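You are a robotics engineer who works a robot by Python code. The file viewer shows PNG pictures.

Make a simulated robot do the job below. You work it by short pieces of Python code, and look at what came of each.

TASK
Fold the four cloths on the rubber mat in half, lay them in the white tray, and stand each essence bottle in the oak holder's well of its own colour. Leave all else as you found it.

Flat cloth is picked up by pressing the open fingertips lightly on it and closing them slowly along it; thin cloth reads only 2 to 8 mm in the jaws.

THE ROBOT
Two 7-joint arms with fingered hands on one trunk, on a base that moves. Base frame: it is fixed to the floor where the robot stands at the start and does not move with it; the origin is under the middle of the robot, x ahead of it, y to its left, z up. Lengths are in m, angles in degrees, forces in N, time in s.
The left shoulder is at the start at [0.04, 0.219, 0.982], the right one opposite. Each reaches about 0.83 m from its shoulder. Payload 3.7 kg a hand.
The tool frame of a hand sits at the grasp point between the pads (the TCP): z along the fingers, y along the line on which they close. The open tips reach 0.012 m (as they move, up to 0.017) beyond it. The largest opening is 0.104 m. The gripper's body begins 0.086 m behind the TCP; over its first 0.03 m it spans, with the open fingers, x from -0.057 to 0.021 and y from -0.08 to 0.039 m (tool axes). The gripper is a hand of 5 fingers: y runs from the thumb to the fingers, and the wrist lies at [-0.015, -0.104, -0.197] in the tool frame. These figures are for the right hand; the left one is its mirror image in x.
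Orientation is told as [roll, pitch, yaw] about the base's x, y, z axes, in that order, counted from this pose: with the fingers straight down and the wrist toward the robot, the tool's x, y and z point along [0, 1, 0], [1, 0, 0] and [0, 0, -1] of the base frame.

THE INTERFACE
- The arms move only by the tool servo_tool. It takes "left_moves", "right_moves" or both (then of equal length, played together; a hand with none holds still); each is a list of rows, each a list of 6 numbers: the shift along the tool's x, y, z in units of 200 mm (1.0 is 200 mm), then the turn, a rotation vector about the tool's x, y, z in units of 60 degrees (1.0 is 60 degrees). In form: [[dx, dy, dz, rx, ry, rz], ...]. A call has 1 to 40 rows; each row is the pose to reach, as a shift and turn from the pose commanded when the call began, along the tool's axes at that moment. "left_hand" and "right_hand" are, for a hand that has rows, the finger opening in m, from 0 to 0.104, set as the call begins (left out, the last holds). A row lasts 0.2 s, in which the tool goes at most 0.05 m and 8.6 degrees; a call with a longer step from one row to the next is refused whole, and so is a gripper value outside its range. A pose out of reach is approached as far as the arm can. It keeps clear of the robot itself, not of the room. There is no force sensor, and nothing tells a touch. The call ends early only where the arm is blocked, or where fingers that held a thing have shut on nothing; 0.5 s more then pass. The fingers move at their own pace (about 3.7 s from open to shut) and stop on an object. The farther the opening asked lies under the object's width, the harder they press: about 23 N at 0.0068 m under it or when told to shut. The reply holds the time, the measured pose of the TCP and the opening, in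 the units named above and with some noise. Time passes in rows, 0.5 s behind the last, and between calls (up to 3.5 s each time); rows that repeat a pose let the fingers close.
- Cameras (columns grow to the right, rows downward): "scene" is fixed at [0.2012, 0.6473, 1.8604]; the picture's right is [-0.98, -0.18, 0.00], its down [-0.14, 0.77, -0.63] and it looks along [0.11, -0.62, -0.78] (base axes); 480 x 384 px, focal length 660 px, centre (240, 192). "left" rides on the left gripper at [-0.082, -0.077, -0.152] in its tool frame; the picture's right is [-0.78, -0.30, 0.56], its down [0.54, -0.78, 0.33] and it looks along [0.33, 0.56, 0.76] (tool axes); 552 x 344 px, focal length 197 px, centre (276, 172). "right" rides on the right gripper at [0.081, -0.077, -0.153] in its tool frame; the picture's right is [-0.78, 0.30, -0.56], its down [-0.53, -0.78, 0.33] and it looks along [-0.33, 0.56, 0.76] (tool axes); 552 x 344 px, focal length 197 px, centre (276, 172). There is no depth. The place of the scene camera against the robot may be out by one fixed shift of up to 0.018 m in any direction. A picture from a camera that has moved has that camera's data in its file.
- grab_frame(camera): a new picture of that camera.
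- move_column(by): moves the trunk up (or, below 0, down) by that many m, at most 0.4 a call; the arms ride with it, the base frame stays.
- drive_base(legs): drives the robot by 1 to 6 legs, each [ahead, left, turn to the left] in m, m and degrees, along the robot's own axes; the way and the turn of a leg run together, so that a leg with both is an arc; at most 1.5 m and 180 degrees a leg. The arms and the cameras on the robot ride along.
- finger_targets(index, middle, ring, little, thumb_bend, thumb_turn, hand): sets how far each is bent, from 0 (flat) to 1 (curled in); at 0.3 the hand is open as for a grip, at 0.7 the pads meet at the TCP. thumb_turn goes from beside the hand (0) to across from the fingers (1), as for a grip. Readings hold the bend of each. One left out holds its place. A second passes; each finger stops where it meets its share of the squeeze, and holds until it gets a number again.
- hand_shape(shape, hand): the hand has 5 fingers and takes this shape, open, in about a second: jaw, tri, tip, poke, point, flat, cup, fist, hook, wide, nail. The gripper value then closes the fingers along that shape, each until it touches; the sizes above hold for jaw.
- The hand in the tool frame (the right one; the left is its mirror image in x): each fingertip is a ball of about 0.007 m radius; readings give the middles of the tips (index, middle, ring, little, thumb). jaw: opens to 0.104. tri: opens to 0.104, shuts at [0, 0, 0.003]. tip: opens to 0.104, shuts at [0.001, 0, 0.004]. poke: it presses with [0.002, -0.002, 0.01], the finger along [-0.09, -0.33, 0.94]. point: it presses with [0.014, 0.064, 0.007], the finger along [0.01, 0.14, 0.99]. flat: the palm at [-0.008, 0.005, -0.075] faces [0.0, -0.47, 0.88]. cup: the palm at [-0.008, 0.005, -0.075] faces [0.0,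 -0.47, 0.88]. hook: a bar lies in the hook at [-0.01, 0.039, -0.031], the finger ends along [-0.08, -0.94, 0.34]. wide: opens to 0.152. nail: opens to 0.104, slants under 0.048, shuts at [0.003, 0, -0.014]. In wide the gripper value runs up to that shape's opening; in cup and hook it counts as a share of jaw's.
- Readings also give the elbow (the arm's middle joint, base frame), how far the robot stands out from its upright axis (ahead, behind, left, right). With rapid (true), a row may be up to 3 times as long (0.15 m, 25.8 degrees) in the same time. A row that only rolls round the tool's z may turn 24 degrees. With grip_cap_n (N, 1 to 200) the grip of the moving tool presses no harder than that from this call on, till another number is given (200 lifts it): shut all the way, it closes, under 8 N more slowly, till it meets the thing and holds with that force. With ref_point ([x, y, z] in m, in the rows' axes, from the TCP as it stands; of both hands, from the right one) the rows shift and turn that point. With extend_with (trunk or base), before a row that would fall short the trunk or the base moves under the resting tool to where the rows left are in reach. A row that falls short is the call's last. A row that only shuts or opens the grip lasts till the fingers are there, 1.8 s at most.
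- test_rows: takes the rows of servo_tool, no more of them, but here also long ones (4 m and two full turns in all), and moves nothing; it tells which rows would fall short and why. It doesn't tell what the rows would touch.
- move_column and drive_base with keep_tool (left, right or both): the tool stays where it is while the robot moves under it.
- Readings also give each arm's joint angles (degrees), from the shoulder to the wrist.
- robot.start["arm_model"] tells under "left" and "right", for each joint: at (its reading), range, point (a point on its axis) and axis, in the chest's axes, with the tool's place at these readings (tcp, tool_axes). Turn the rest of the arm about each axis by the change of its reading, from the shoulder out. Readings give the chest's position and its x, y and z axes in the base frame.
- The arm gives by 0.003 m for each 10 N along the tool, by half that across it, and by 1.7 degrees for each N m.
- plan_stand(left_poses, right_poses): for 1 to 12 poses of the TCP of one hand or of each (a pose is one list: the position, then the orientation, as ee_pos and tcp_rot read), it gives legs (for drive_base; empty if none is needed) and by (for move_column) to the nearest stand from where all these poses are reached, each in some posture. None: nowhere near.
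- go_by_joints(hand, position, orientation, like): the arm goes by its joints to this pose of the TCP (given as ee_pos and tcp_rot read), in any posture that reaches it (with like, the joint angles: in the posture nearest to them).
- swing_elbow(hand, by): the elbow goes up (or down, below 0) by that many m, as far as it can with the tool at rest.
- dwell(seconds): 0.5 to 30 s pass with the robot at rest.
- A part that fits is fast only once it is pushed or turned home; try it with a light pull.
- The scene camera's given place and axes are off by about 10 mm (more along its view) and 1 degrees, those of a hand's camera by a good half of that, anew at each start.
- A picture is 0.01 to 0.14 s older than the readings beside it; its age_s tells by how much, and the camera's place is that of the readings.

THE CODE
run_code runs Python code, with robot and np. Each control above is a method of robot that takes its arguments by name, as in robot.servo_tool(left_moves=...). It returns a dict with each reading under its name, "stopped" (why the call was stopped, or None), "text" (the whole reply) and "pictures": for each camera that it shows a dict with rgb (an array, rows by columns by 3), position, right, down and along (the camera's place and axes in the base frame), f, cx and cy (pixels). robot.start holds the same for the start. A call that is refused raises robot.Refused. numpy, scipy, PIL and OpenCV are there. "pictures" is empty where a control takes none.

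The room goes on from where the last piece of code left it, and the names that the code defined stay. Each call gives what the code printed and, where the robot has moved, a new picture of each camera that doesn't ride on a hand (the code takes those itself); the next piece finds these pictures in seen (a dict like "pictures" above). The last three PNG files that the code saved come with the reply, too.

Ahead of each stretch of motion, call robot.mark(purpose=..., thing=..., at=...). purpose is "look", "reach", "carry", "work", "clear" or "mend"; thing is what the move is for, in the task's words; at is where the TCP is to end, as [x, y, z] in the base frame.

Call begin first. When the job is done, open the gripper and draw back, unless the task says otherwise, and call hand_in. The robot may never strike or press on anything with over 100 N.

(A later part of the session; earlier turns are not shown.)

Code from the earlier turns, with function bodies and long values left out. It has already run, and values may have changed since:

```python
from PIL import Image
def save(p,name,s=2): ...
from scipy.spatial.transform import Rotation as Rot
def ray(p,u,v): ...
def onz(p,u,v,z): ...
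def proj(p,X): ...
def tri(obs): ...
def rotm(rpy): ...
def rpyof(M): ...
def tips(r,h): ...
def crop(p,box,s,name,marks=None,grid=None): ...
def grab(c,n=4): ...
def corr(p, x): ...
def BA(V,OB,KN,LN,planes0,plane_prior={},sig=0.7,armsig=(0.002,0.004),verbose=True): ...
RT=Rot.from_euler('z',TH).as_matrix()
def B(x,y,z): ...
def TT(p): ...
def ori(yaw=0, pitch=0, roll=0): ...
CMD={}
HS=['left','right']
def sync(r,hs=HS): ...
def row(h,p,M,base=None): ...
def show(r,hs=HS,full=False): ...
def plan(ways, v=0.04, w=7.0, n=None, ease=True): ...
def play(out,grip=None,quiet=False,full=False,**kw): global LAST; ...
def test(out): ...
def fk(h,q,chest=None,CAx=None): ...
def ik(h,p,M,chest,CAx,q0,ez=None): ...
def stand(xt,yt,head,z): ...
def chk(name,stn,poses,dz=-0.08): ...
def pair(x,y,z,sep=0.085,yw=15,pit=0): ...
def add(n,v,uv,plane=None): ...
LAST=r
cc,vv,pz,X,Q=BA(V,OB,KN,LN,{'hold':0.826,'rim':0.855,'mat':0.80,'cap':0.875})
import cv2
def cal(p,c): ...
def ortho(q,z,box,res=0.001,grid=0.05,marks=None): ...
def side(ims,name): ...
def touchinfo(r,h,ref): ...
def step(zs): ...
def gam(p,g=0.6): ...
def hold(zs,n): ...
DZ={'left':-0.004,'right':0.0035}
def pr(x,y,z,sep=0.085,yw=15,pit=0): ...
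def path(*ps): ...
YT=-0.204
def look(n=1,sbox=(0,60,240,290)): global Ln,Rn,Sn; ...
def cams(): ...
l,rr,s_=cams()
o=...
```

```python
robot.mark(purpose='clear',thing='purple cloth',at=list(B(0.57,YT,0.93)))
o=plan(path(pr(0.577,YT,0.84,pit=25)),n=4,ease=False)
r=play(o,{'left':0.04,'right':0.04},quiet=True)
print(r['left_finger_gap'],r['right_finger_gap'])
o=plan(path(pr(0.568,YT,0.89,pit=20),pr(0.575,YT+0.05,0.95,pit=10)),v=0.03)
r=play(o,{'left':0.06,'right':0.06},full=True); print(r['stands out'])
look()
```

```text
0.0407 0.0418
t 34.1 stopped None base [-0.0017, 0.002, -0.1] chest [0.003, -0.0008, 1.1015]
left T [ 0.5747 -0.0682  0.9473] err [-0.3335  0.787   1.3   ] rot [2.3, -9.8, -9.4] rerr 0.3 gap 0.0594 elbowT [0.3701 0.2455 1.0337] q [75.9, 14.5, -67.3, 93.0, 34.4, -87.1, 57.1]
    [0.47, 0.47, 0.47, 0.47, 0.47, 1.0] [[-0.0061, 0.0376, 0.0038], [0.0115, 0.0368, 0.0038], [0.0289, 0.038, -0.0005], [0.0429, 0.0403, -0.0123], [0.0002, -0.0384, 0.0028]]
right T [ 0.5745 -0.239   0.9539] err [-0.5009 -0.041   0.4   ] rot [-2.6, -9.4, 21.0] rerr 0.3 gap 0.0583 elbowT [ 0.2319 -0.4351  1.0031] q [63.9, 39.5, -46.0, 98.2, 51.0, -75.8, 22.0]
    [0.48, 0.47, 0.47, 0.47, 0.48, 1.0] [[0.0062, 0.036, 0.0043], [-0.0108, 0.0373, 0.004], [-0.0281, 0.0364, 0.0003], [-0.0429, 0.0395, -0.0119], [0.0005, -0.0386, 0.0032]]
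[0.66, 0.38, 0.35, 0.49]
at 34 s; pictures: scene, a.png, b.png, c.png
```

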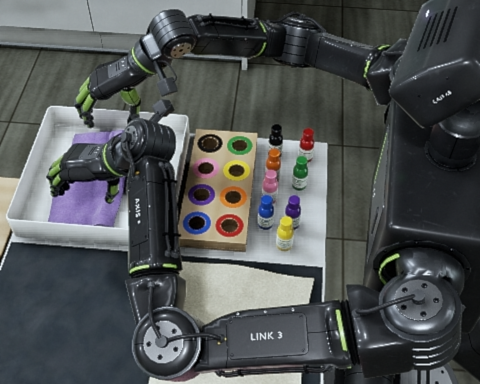

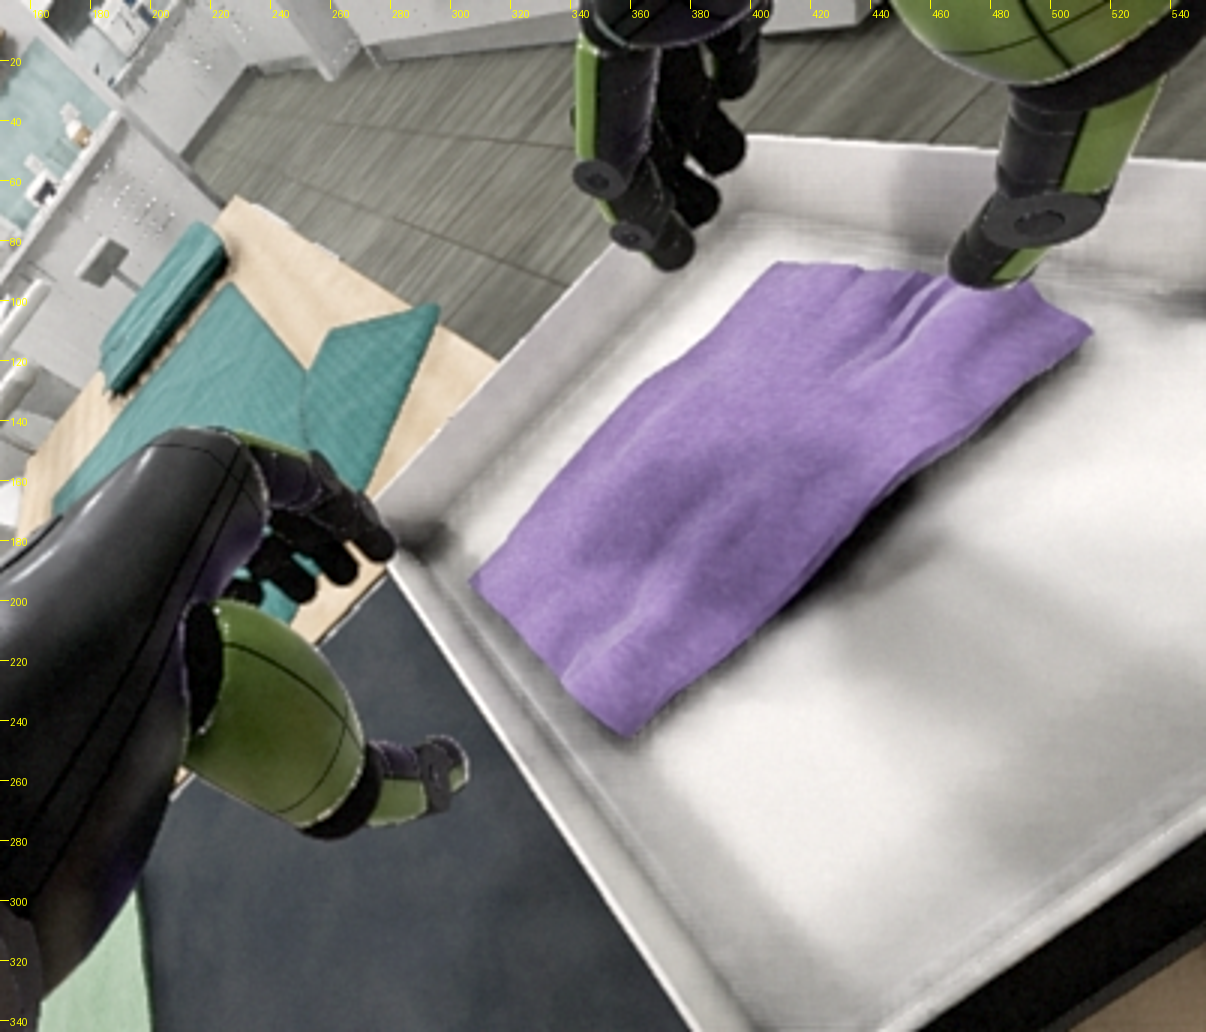

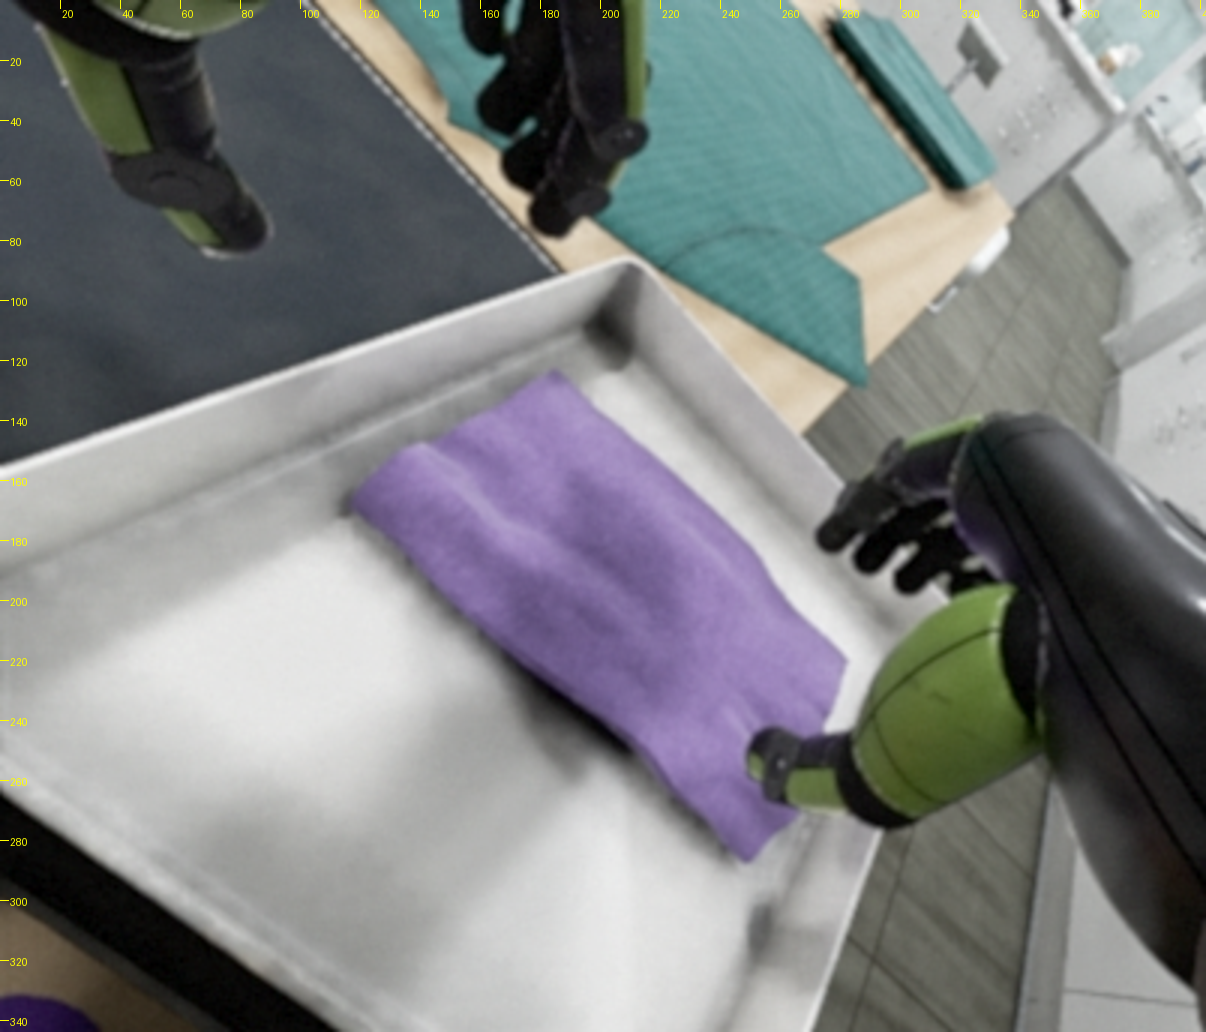

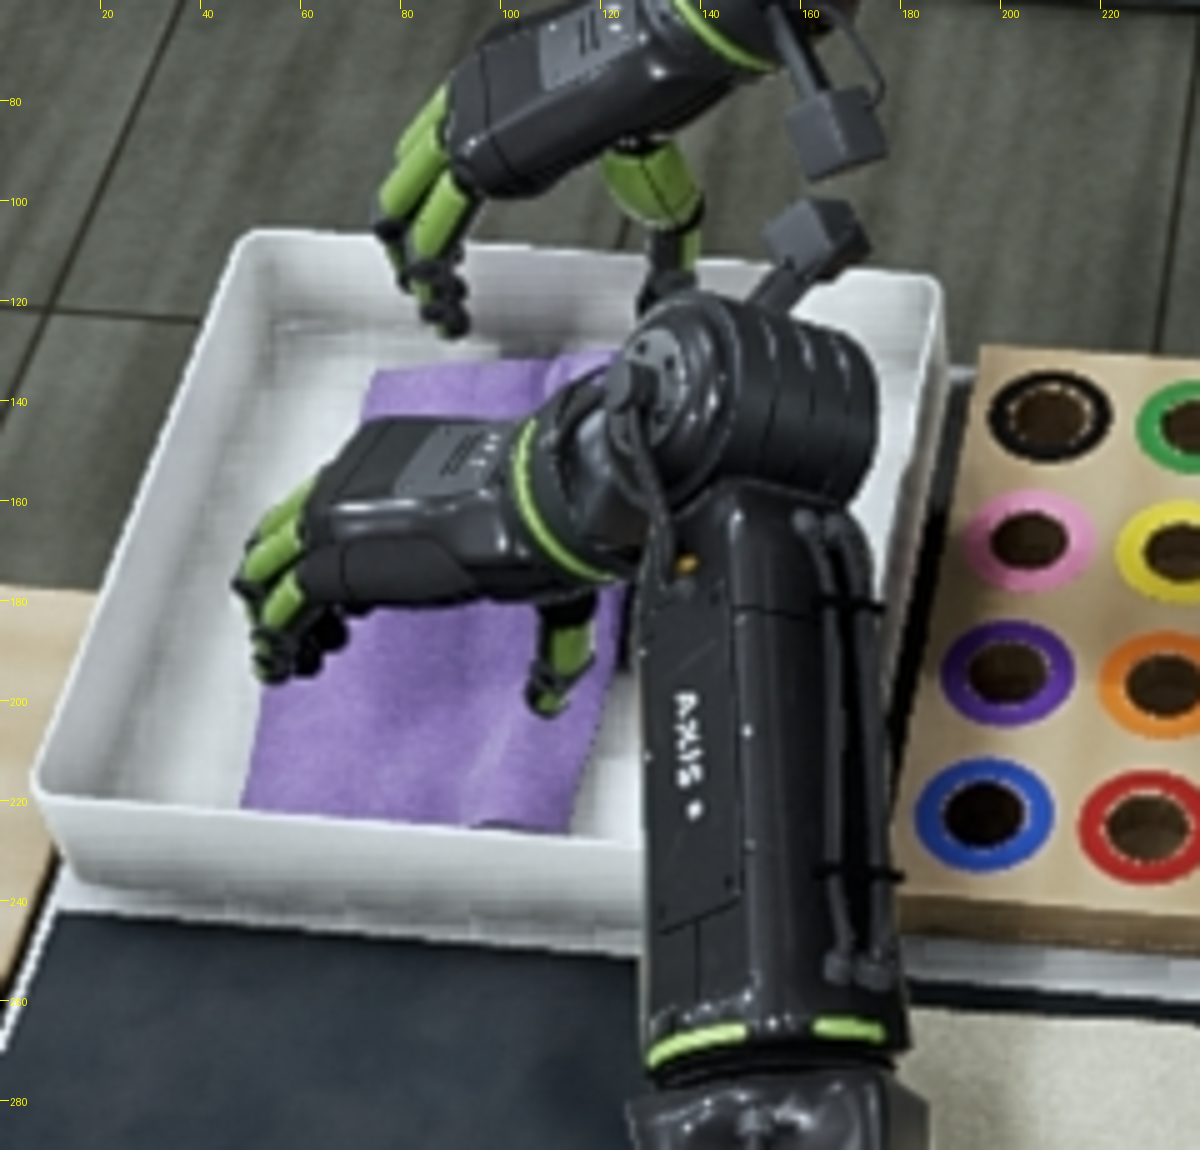

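```python
l,rr,s_=cams()
box=(0.43,0.77,-0.37,-0.04)
side([ortho(l,0.812,box,0.0007,0.02),ortho(rr,0.812,box,0.0007,0.02),ortho(s_,0.812,box,0.0007,0.02)],'a.png')
for n,o in {'fl':[(l,306.5,193.5),(rr,185,123)],'fr':[(l,409,87),(rr,282.5,220),(s_,74.5,134)],'nl':[(l,359,245.5),(rr,116.5,166)],'nr':[(l,514,110),(rr,249,287)]}.items():
    p,e=tri(o); print(n,TT(p),e)
crop(gam(Ln,0.8),(290,70,530,260),6,'b.png',None,20)
```

```text
fl [ 0.688  -0.0765  0.8083] [0.0019, 0.0019]
fr [ 0.6933 -0.324   0.8087] [0.0008, 0.0016, 0.0008]
nl [ 0.5574 -0.09    0.8194] [0.0024, 0.0024]
nr [ 0.5603 -0.3256  0.809 ] [0.0012, 0.0012]
at 34 s; pictures: a.png, b.png
```

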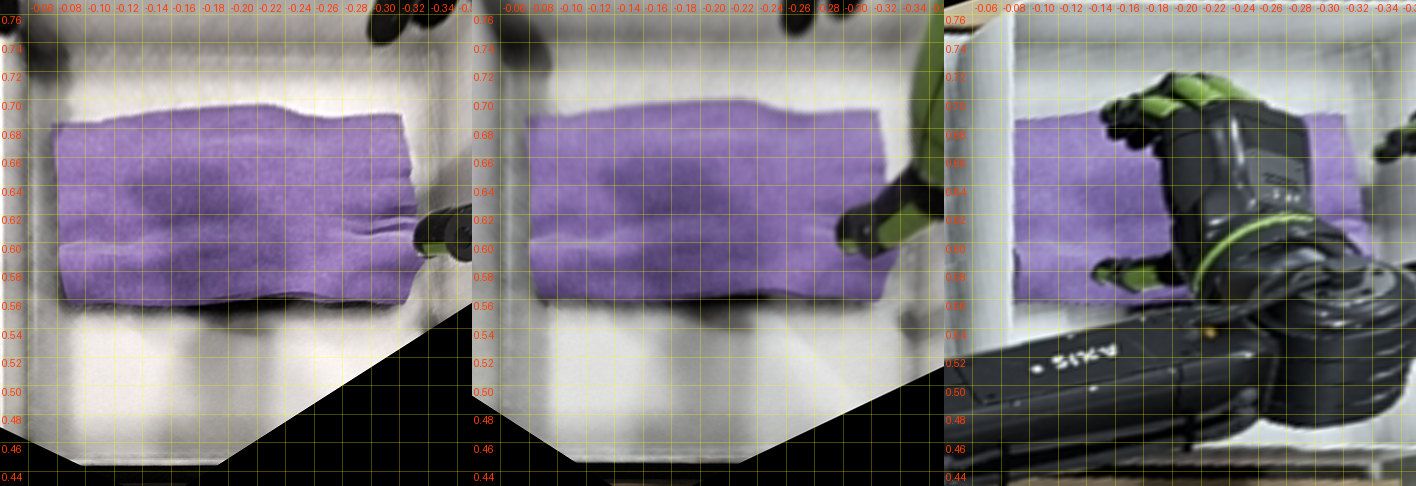

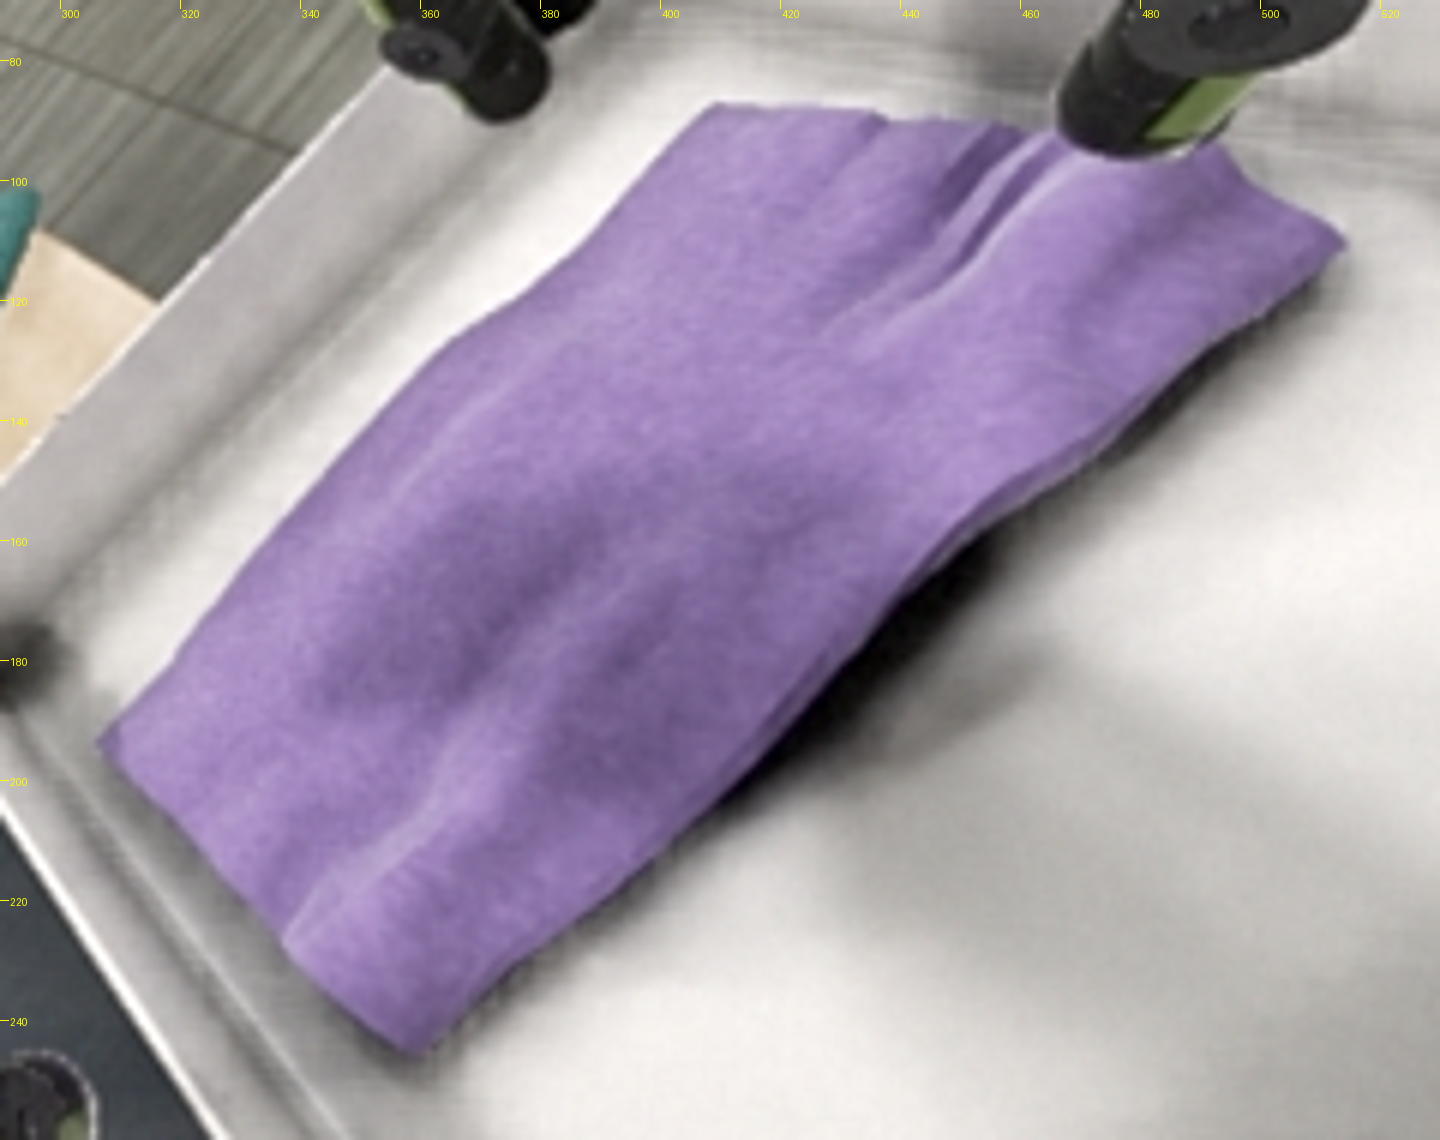

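```python
def basepose(r):
    x,y,hd=r['robot x, y, heading']; return np.array([x,y,0.]),Rot.from_euler('z',hd,degrees=True).as_matrix(),hd
def pre(poses,goal):
    # poses as they must stand now so that they arrive right after driving to goal=(xt,yt,heading)
    p0,A0,_=basepose(LAST); p1=B(goal[0],goal[1],0); A1=Rot.from_euler('z',goal[2],degrees=True).as_matrix()
    return {h:(p0+A0@A1.T@(p-p1),A0@A1.T@M) for h,(p,M) in poses.items()}
def leg(goal):
    p0,A0,hd=basepose(LAST); d=A0.T@(B(goal[0],goal[1],0)-p0); t=goal[2]-hd
    d=Rot.from_euler('z',-t/2,degrees=True).apply(d); return [float(d[0]),float(d[1]),float(t)]
def drive(goal,**kw):
    global LAST
    p0,A0,_=basepose(LAST); lg=leg(goal); t0=LAST['clock']
    r=robot.drive_base(legs=[lg],**kw); LAST=r
    p1,A1,_=basepose(r)
    if not kw:
        for h in HS: CMD[h]=(p1+A1@A0.T@(CMD[h][0]-p0),A1@A0.T@CMD[h][1])
    print('leg',np.round(lg,3),'base T',TT(p1)); show(r); 
    if r['stopped']: print(r['text'])
    return r
G=(-0.004,0.16,5.7)
robot.mark(purpose='reach',thing='green cloth',at=list(B(0.6,0.387,0.815)))
o=plan(path(pre(pr(0.585,0.387,0.985),G)),v=0.04); test(o)
r=play(o); print(r['stands out'])
L5=grab('left',2);R5=grab('right',2);S5=grab('scene',4)
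crop(L5,(0,0,552,344),3,'a.png',None,20);crop(R5,(0,0,552,344),2,'b.png',None,20);crop(gam(S5),(0,0,480,384),3,'c.png',None,20)
```

```text
every row is in reach
left fingertips at the last pose, as now bent (base frame): [[0.622, 0.298, 0.977], [0.626, 0.315, 0.977], [0.631, 0.331, 0.981], [0.637, 0.345, 0.993], [0.551, 0.324, 0.978]]
right fingertips at the last pose, as now bent (base frame): [[0.621, 0.158, 0.984], [0.626, 0.142, 0.984], [0.63, 0.125, 0.988], [0.636, 0.111, 1.0], [0.551, 0.133, 0.985]]
t 37.2 stopped None base [-0.0017, 0.002, -0.1] chest [0.003, 0.0023, 1.1023]
left T [0.6153 0.2544 0.9807] err [-0.7075  1.4057 -0.3   ] rot [0.0, 0.0, -15.1] rerr 0.0 gap 0.0594 elbowT [0.2856 0.4358 1.063 ] q [75.2, 52.7, -52.5, 86.2, 70.4, -78.3, 11.9]
right T [0.5984 0.0848 0.9888] err [-0.462   0.8784  0.3   ] rot [-0.1, 0.0, 14.8] rerr 0.1 gap 0.0583 elbowT [ 0.3334 -0.1821  1.112 ] q [90.6, -9.5, -71.5, 56.9, 52.0, -81.0, 48.6]
[0.66, 0.38, 0.54, 0.28]
at 37 s; pictures: scene, a.png, b.png, c.png
```

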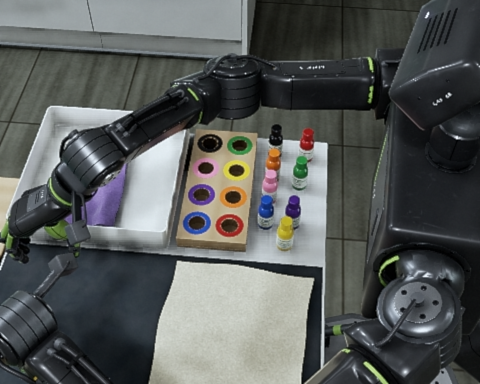

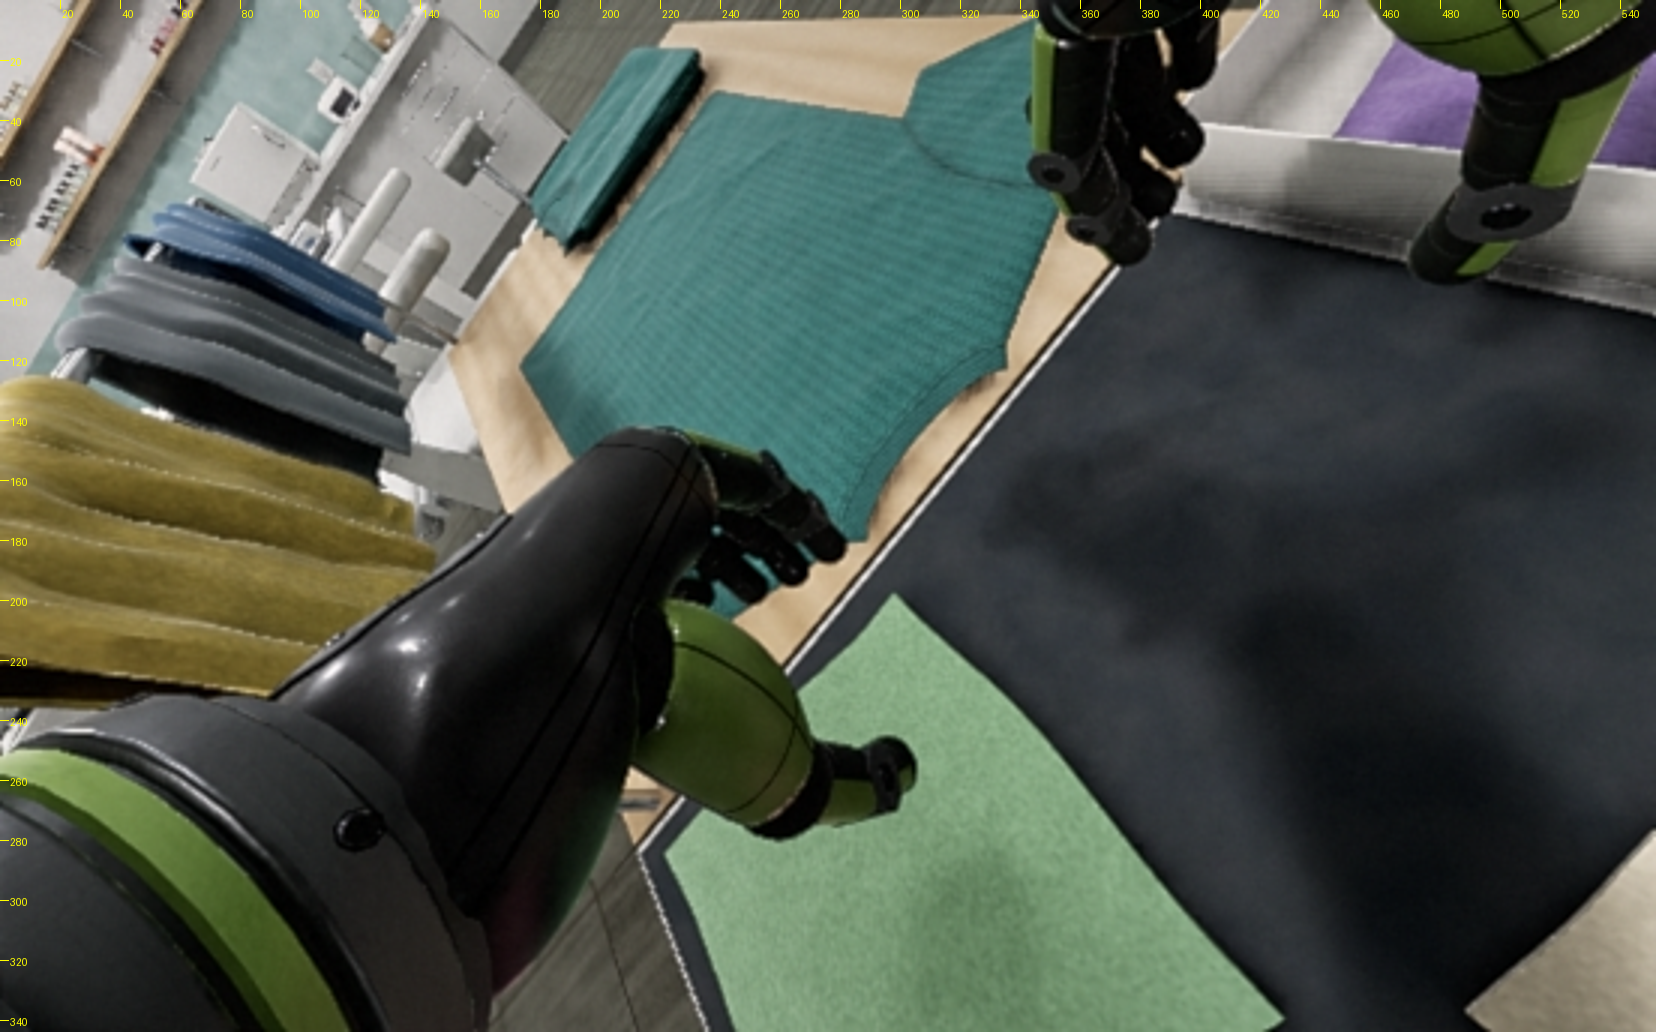

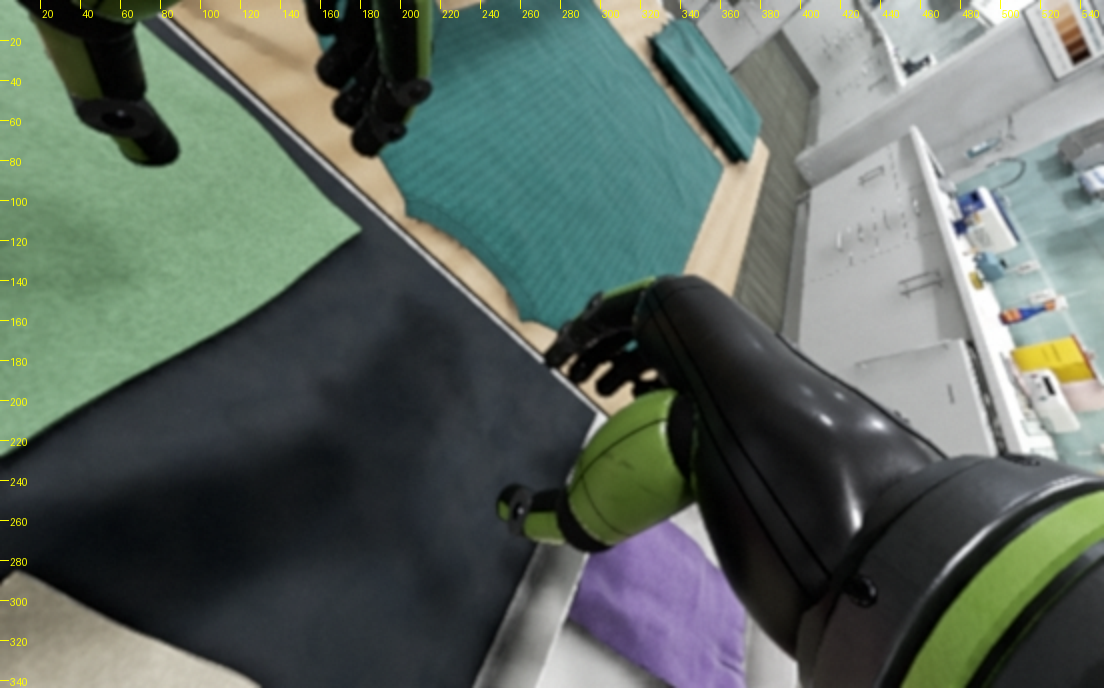

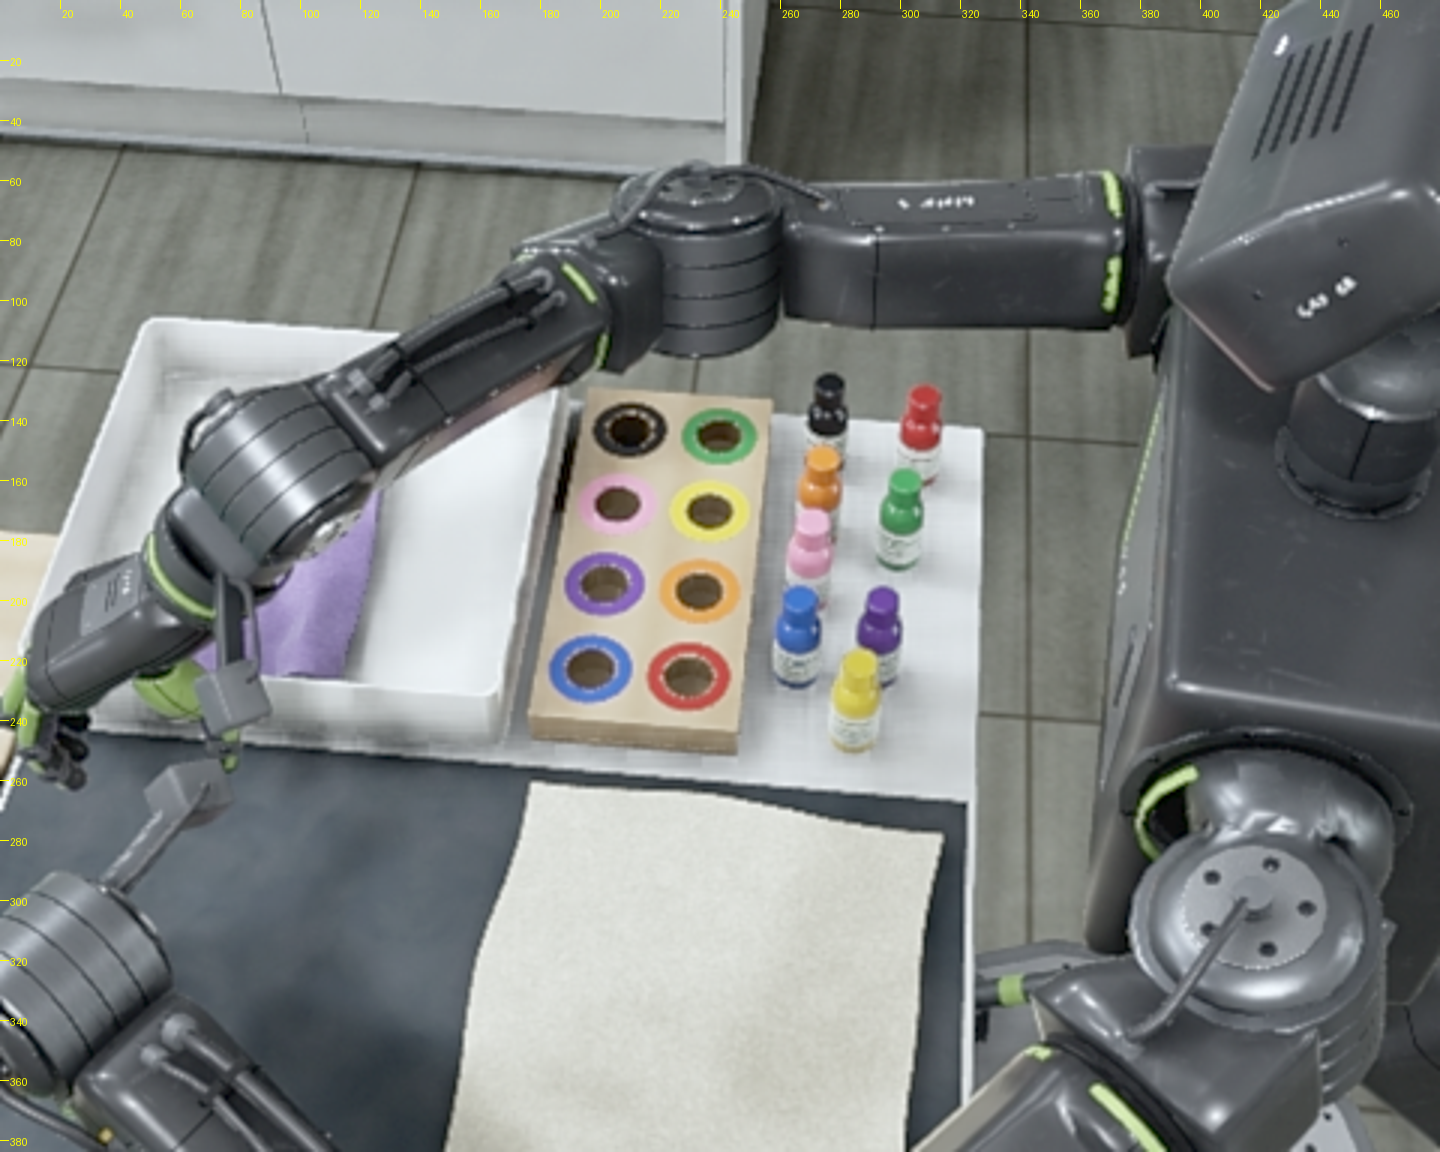

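```python
q5=cal(L5,'left')
for n,o in {'yel bottom far':[(Q['L0'],297/3,503/3),(Q['L1'],421/3,537/3),(Q['L2'],420/3,493/3),(q5,415/3,508/3)],'yel near bottom':[(Q['L0'],270/3,690/3),(Q['L1'],420/3,580/3)],'yel top':[(Q['L1'],145/3,470/3),(Q['L2'],62/3,385/3),(q5,10/3,380/3)],'grey':[(Q['L0'],298/3,468/3),(Q['L1'],432/3,503/3)]}.items():
    p,e=tri(o); print(n,TT(p),e)
for n,uv in {'g_fr':(894,593),'g_fl':(664,852),'g_nr':(1286,1019),'b_fl':(1464,1011)}.items(): print(n,TT(onz(q5,uv[0]/3,uv[1]/3,0.806)))
```

```text
yel bottom far [1.0847 0.4918 0.9541] [0.0036, 0.003, 0.0028, 0.007]
yel near bottom [0.6874 0.1525 1.0818] [0.0479, 0.0479]
yel top [1.0763 0.494  1.1823] [0.0014, 0.0014, 0.0027]
grey [1.0652 0.4219 0.9811] [0.0051, 0.0051]
g_fr [0.7185 0.2583 0.806 ]
g_fl [0.7279 0.5108 0.806 ]
g_nr [0.4636 0.269  0.806 ]
b_fl [0.4363 0.2218 0.806 ]
at 37 s; pictures: none, as the robot has not moved
```

```python
for q,uv in [(Q['L0'],(297,503)),(Q['L0'],(270,690)),(Q['L1'],(420,580)),(q5,(436,555))]: print(TT(onz(q,uv[0]/3,uv[1]/3,0.954)))
for q,uv in [(Q['L1'],(145,470)),(Q['L1'],(40,715))]: print(TT(onz(q,uv[0]/3,uv[1]/3,1.182)))
# upright view toward the left-front from the left camera
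def pano(q,az0,az1,el0,el1,s=8):
    az=np.radians(np.arange(az1,az0,-1/s)); el=np.radians(np.arange(el1,el0,-1/s))
    D=np.stack(np.broadcast_arrays(np.cos(el)[:,None]*np.cos(az),np.cos(el)[:,None]*np.sin(az),np.sin(el)[:,None]),-1)@RT.T
    uv=proj(q,q['position']+D); uv[D@q['along']<0.05]=-100
    return Image.fromarray(cv2.remap(q['rgb'],uv[...,0].astype(np.float32),uv[...,1].astype(np.float32),cv2.INTER_CUBIC))
pano(Q['L1'],-30,110,-60,15).save('a.png')
```

```text
[1.0963 0.5055 0.954 ]
[0.8521 0.4692 0.954 ]
[1.0233 0.4933 0.954 ]
[0.972  0.4704 0.954 ]
[1.0965 0.5151 1.182 ]
[0.8283 0.4791 1.182 ]
at 37 s; pictures: a.png
```

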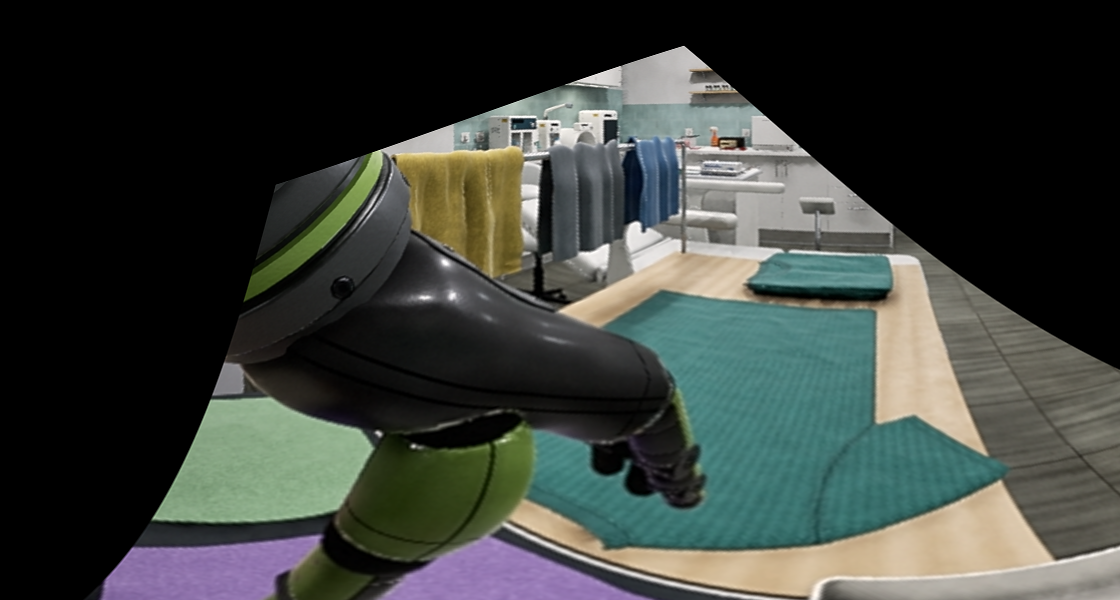

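```python
r=drive(G); print(r['stands out'])
L6=grab('left',2);R6=grab('right',2)
box=(0.38,0.80,0.18,0.60)
side([ortho(cal(L6,'left'),0.806,box,0.0007,0.02),ortho(cal(R6,'right'),0.808,box,0.0007,0.02)],'a.png')
crop(L6,(0,0,552,344),2,'b.png',None,20);crop(R6,(0,0,552,344),2,'c.png',None,20)
```

```text
leg [-0.01   0.158  5.8  ] base T [-0.002   0.1519  0.    ]
t 39.3 stopped None base [-0.0171, 0.1509, 5.5] chest [-0.0158, 0.1588, 1.1023]
left T [0.584  0.472  0.9806] err [-4.0877 10.2399 -0.4   ] rot [-0.1, 0.0, -9.3] rerr 0.2 gap 0.0594 elbowT [0.2377 0.6194 1.062 ] q [75.3, 52.6, -52.6, 86.1, 70.4, -78.3, 11.9]
right T [0.584  0.3018 0.9891] err [-3.5026  9.9979  0.6   ] rot [-0.1, 0.0, 20.6] rerr 0.1 gap 0.0583 elbowT [0.3469 0.0098 1.112 ] q [90.6, -9.5, -71.5, 56.9, 52.0, -81.0, 48.6]
[0.66, 0.38, 0.54, 0.28]
at 39 s; pictures: scene, a.png, b.png, c.png
```

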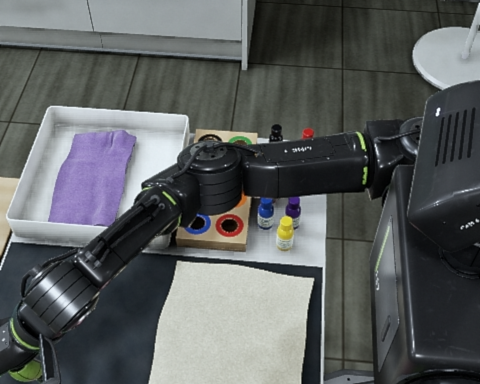

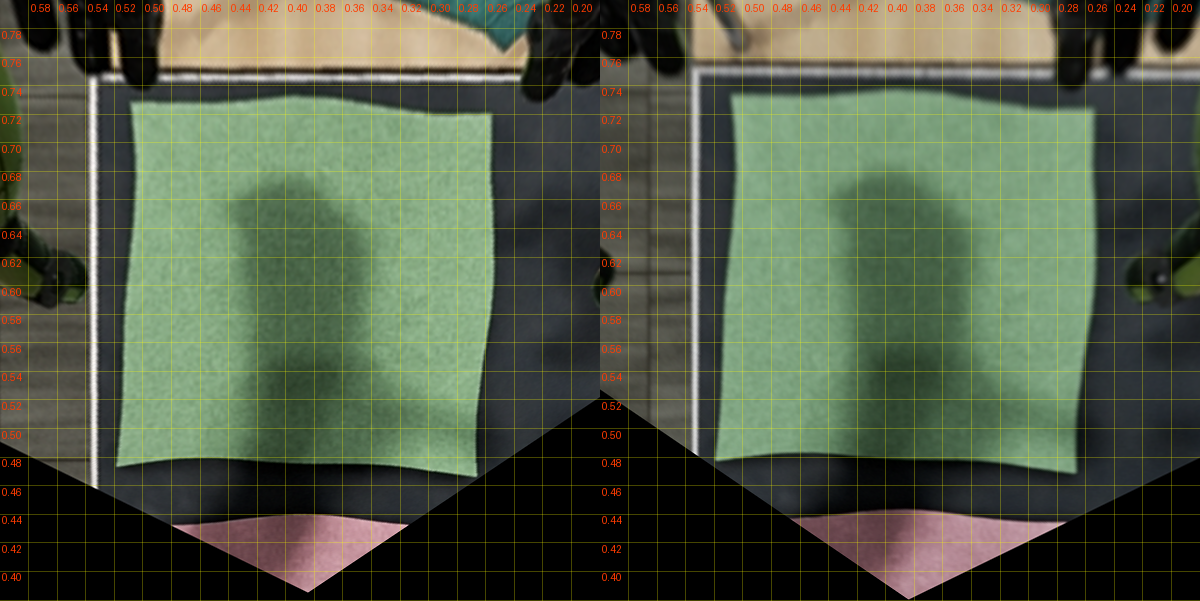

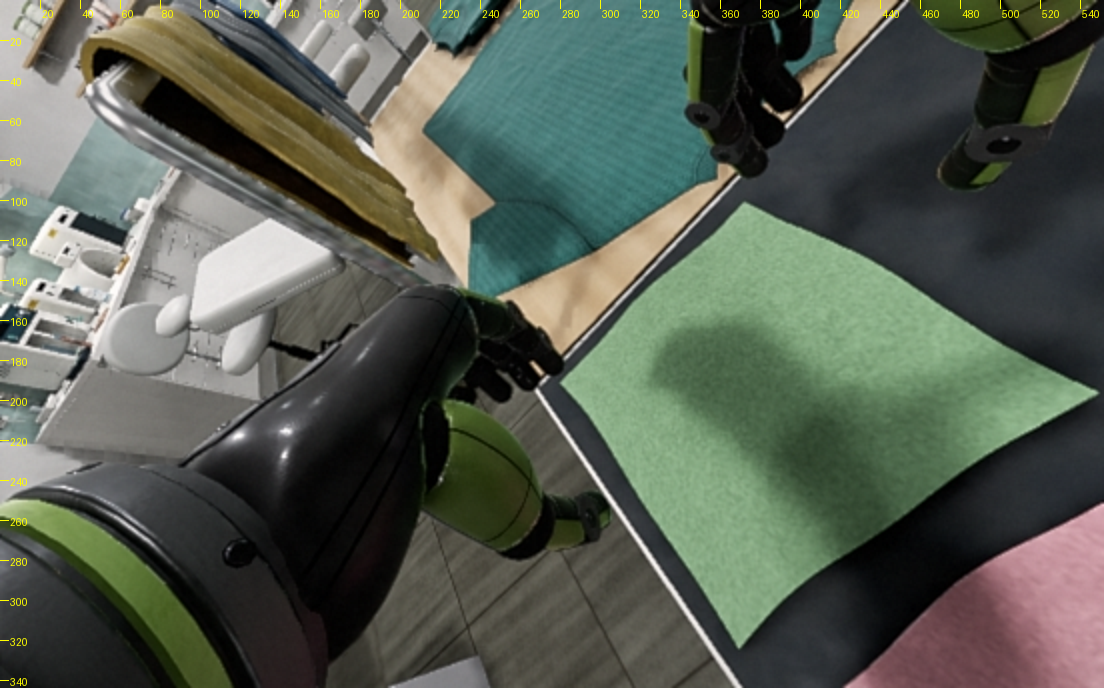

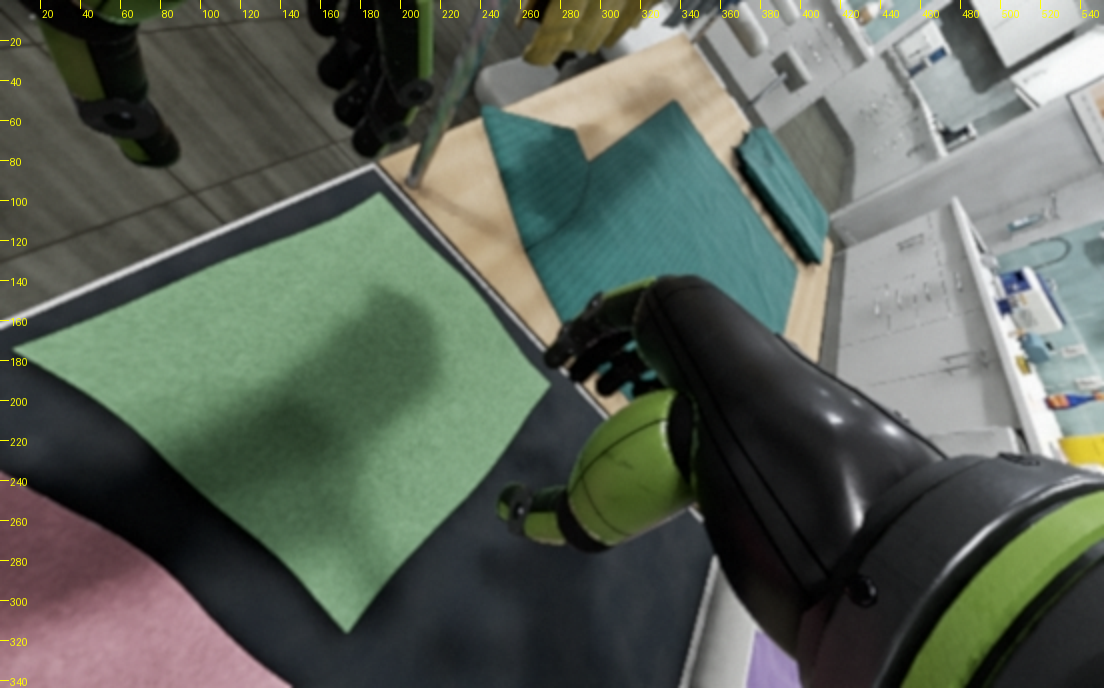

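```python
def basepose(r):
    c=np.array(r['chest position']); a=np.array(r['chest axes'])[0]; hd=np.degrees(np.arctan2(a[1],a[0]))
    A=Rot.from_euler('z',hd,degrees=True).as_matrix(); return np.r_[(c-A@np.array([0.003,0,0]))[:2],0],A,hd
print(basepose(LAST)[2])
a=pr(0.5845,0.387,0.985); CMD.update(a); show(LAST)
def pin(xl,xr,y,z,sep=0.085,yw=15,pit=0):
    dyaw=np.degrees(np.arctan2(xr-xl,2*sep))
    return {'left':(B(xl,y+sep,z+DZ['left']),ori(-yw+dyaw,pit)),'right':(B(xr,y-sep,z+DZ['right']),ori(yw+dyaw,pit))}
def press_report(r,ref):
    for h in HS:
        dz,df,dr=touchinfo(r,h,ref)
        print(h,'%.4f'%CMD[h][0][2],'dz %.1f'%dz,'dy',df[:,1].round(1),'dzt',df[:,2].round(1),'gap',r[h+'_finger_gap'])
def cat(a,b): return {h:a[h]+b[h] for h in a}
def lin(p0,p1,n):
    return {h:[(p0[h][0]+(p1[h][0]-p0[h][0])*(i+1)/n,p0[h][1]@Rot.from_rotvec(Rot.from_matrix(p0[h][1].T@p1[h][1]).as_rotvec()*(i+1)/n).as_matrix()) for i in range(n)] for h in p0}
GP=(0.605,0.599,0.383)
robot.mark(purpose='reach',thing='green cloth',at=list(B(0.602,0.383,0.816)))
o=cat(plan(path(pin(*GP,0.88),pin(*GP,0.828)),v=0.035),lin(pin(*GP,0.828),pin(*GP,0.817),2)); test(o)
ref=LAST; r=play(o); press_report(r,ref)
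```

```text
5.785278632386375
t 39.3 stopped None base [-0.0171, 0.1509, 5.5] chest [-0.0158, 0.1588, 1.1023]
left T [0.584  0.472  0.9806] err [-0.5303  0.0342 -0.4   ] rot [-0.1, 0.0, -9.3] rerr 0.1 gap 0.0594 elbowT [0.2377 0.6194 1.062 ] q [75.3, 52.6, -52.6, 86.1, 70.4, -78.3, 11.9]
right T [0.584  0.3018 0.9891] err [-0.5386 -0.2067  0.6   ] rot [-0.1, 0.0, 20.6] rerr 0.1 gap 0.0583 elbowT [0.3469 0.0098 1.112 ] q [90.6, -9.5, -71.5, 56.9, 52.0, -81.0, 48.6]
every row is in reach
left fingertips at the last pose, as now bent (base frame): [[0.59, 0.513, 0.809], [0.594, 0.529, 0.809], [0.598, 0.546, 0.813], [0.603, 0.56, 0.825], [0.518, 0.533, 0.81]]
right fingertips at the last pose, as now bent (base frame): [[0.599, 0.372, 0.817], [0.605, 0.356, 0.817], [0.611, 0.34, 0.821], [0.618, 0.327, 0.833], [0.531, 0.343, 0.817]]
t 41.6 stopped None base [-0.0171, 0.1508, 5.5] chest [-0.0163, 0.1581, 1.1021]
left T [0.6046 0.468  0.814 ] err [-0.4323 -0.0317  1.    ] rot [-0.1, -0.2, -11.3] rerr 0.2 gap 0.0598 elbowT [0.2293 0.6061 0.997 ] q [58.2, 49.3, -55.6, 78.9, 64.4, -57.5, 6.5]
right T [0.5988 0.2973 0.822 ] err [-0.2117 -0.7015  1.5   ] rot [-0.3, -0.3, 18.5] rerr 0.5 gap 0.0587 elbowT [0.3418 0.0113 1.05  ] q [80.2, -9.6, -90.7, 51.7, 50.4, -62.2, 58.3]
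left 0.8130 dz 1.0 dy [ 0.   0.   0.   0.  -0.1] dzt [0.  0.  0.  0.  0.7] gap 0.0598
right 0.8205 dz 1.5 dy [ 0.  -0.1  0.   0.   0. ] dzt [ 0.  -1.5  0.   0.   0. ] gap 0.0587
at 42 s; pictures: scene
```

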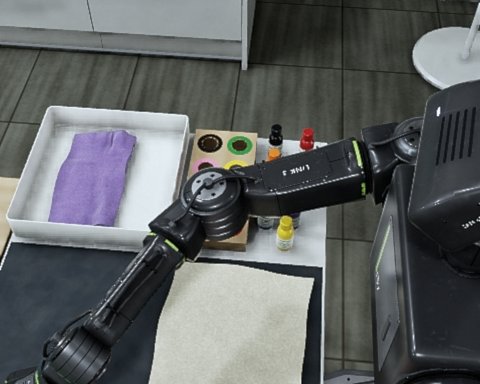

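```python
robot.mark(purpose='work',thing='green cloth',at=list(B(0.602,0.383,0.815)))
r=play(hold({'left':0.811,'right':0.8185},9),{'left':0.0,'right':0.0},full=True)
Ln=grab('left',1);Rn=grab('right',1)
side([ortho(cal(Ln,'left'),0.8055,box,0.0007,0.02),ortho(cal(Rn,'right'),0.8085,box,0.0007,0.02)],'c.png')
crop(gam(Ln,0.8),(150,0,552,344),3,'a.png',None,20);crop(gam(Rn,0.8),(0,0,402,344),3,'b.png',None,20)
```

```text
t 43.9 stopped None base [-0.0171, 0.1508, 5.5] chest [-0.0161, 0.1579, 1.1021]
left T [0.6065 0.4664 0.8144] err [ 1.5183 -1.6333  3.4   ] rot [-0.2, -0.7, -11.4] rerr 0.7 gap 0.0288 elbowT [0.2291 0.6051 0.996 ] q [58.2, 49.2, -55.5, 78.8, 64.5, -57.1, 6.4]
    [0.62, 0.64, 0.7, 0.71, 0.54, 1.0] [[-0.0073, 0.0151, 0.0048], [0.0108, 0.0145, 0.004], [0.0282, 0.0081, 0.0001], [0.043, 0.0024, -0.0122], [0.0, -0.0372, 0.0029]]
right T [0.5993 0.2984 0.8207] err [0.2956 0.3533 2.2   ] rot [-0.1, -0.2, 18.5] rerr 0.3 gap 0.0184 elbowT [0.3419 0.0121 1.0491] q [80.1, -9.9, -90.6, 51.2, 50.4, -61.9, 58.1]
    [0.69, 0.67, 0.66, 0.66, 0.64, 1.0] [[0.0056, 0.0108, 0.0033], [-0.0108, 0.013, 0.0017], [-0.0274, 0.0123, 0.0], [-0.0433, 0.0139, -0.0122], [0.002, -0.0055, -0.001]]
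at 44 s; pictures: scene, c.png, a.png, b.png
```

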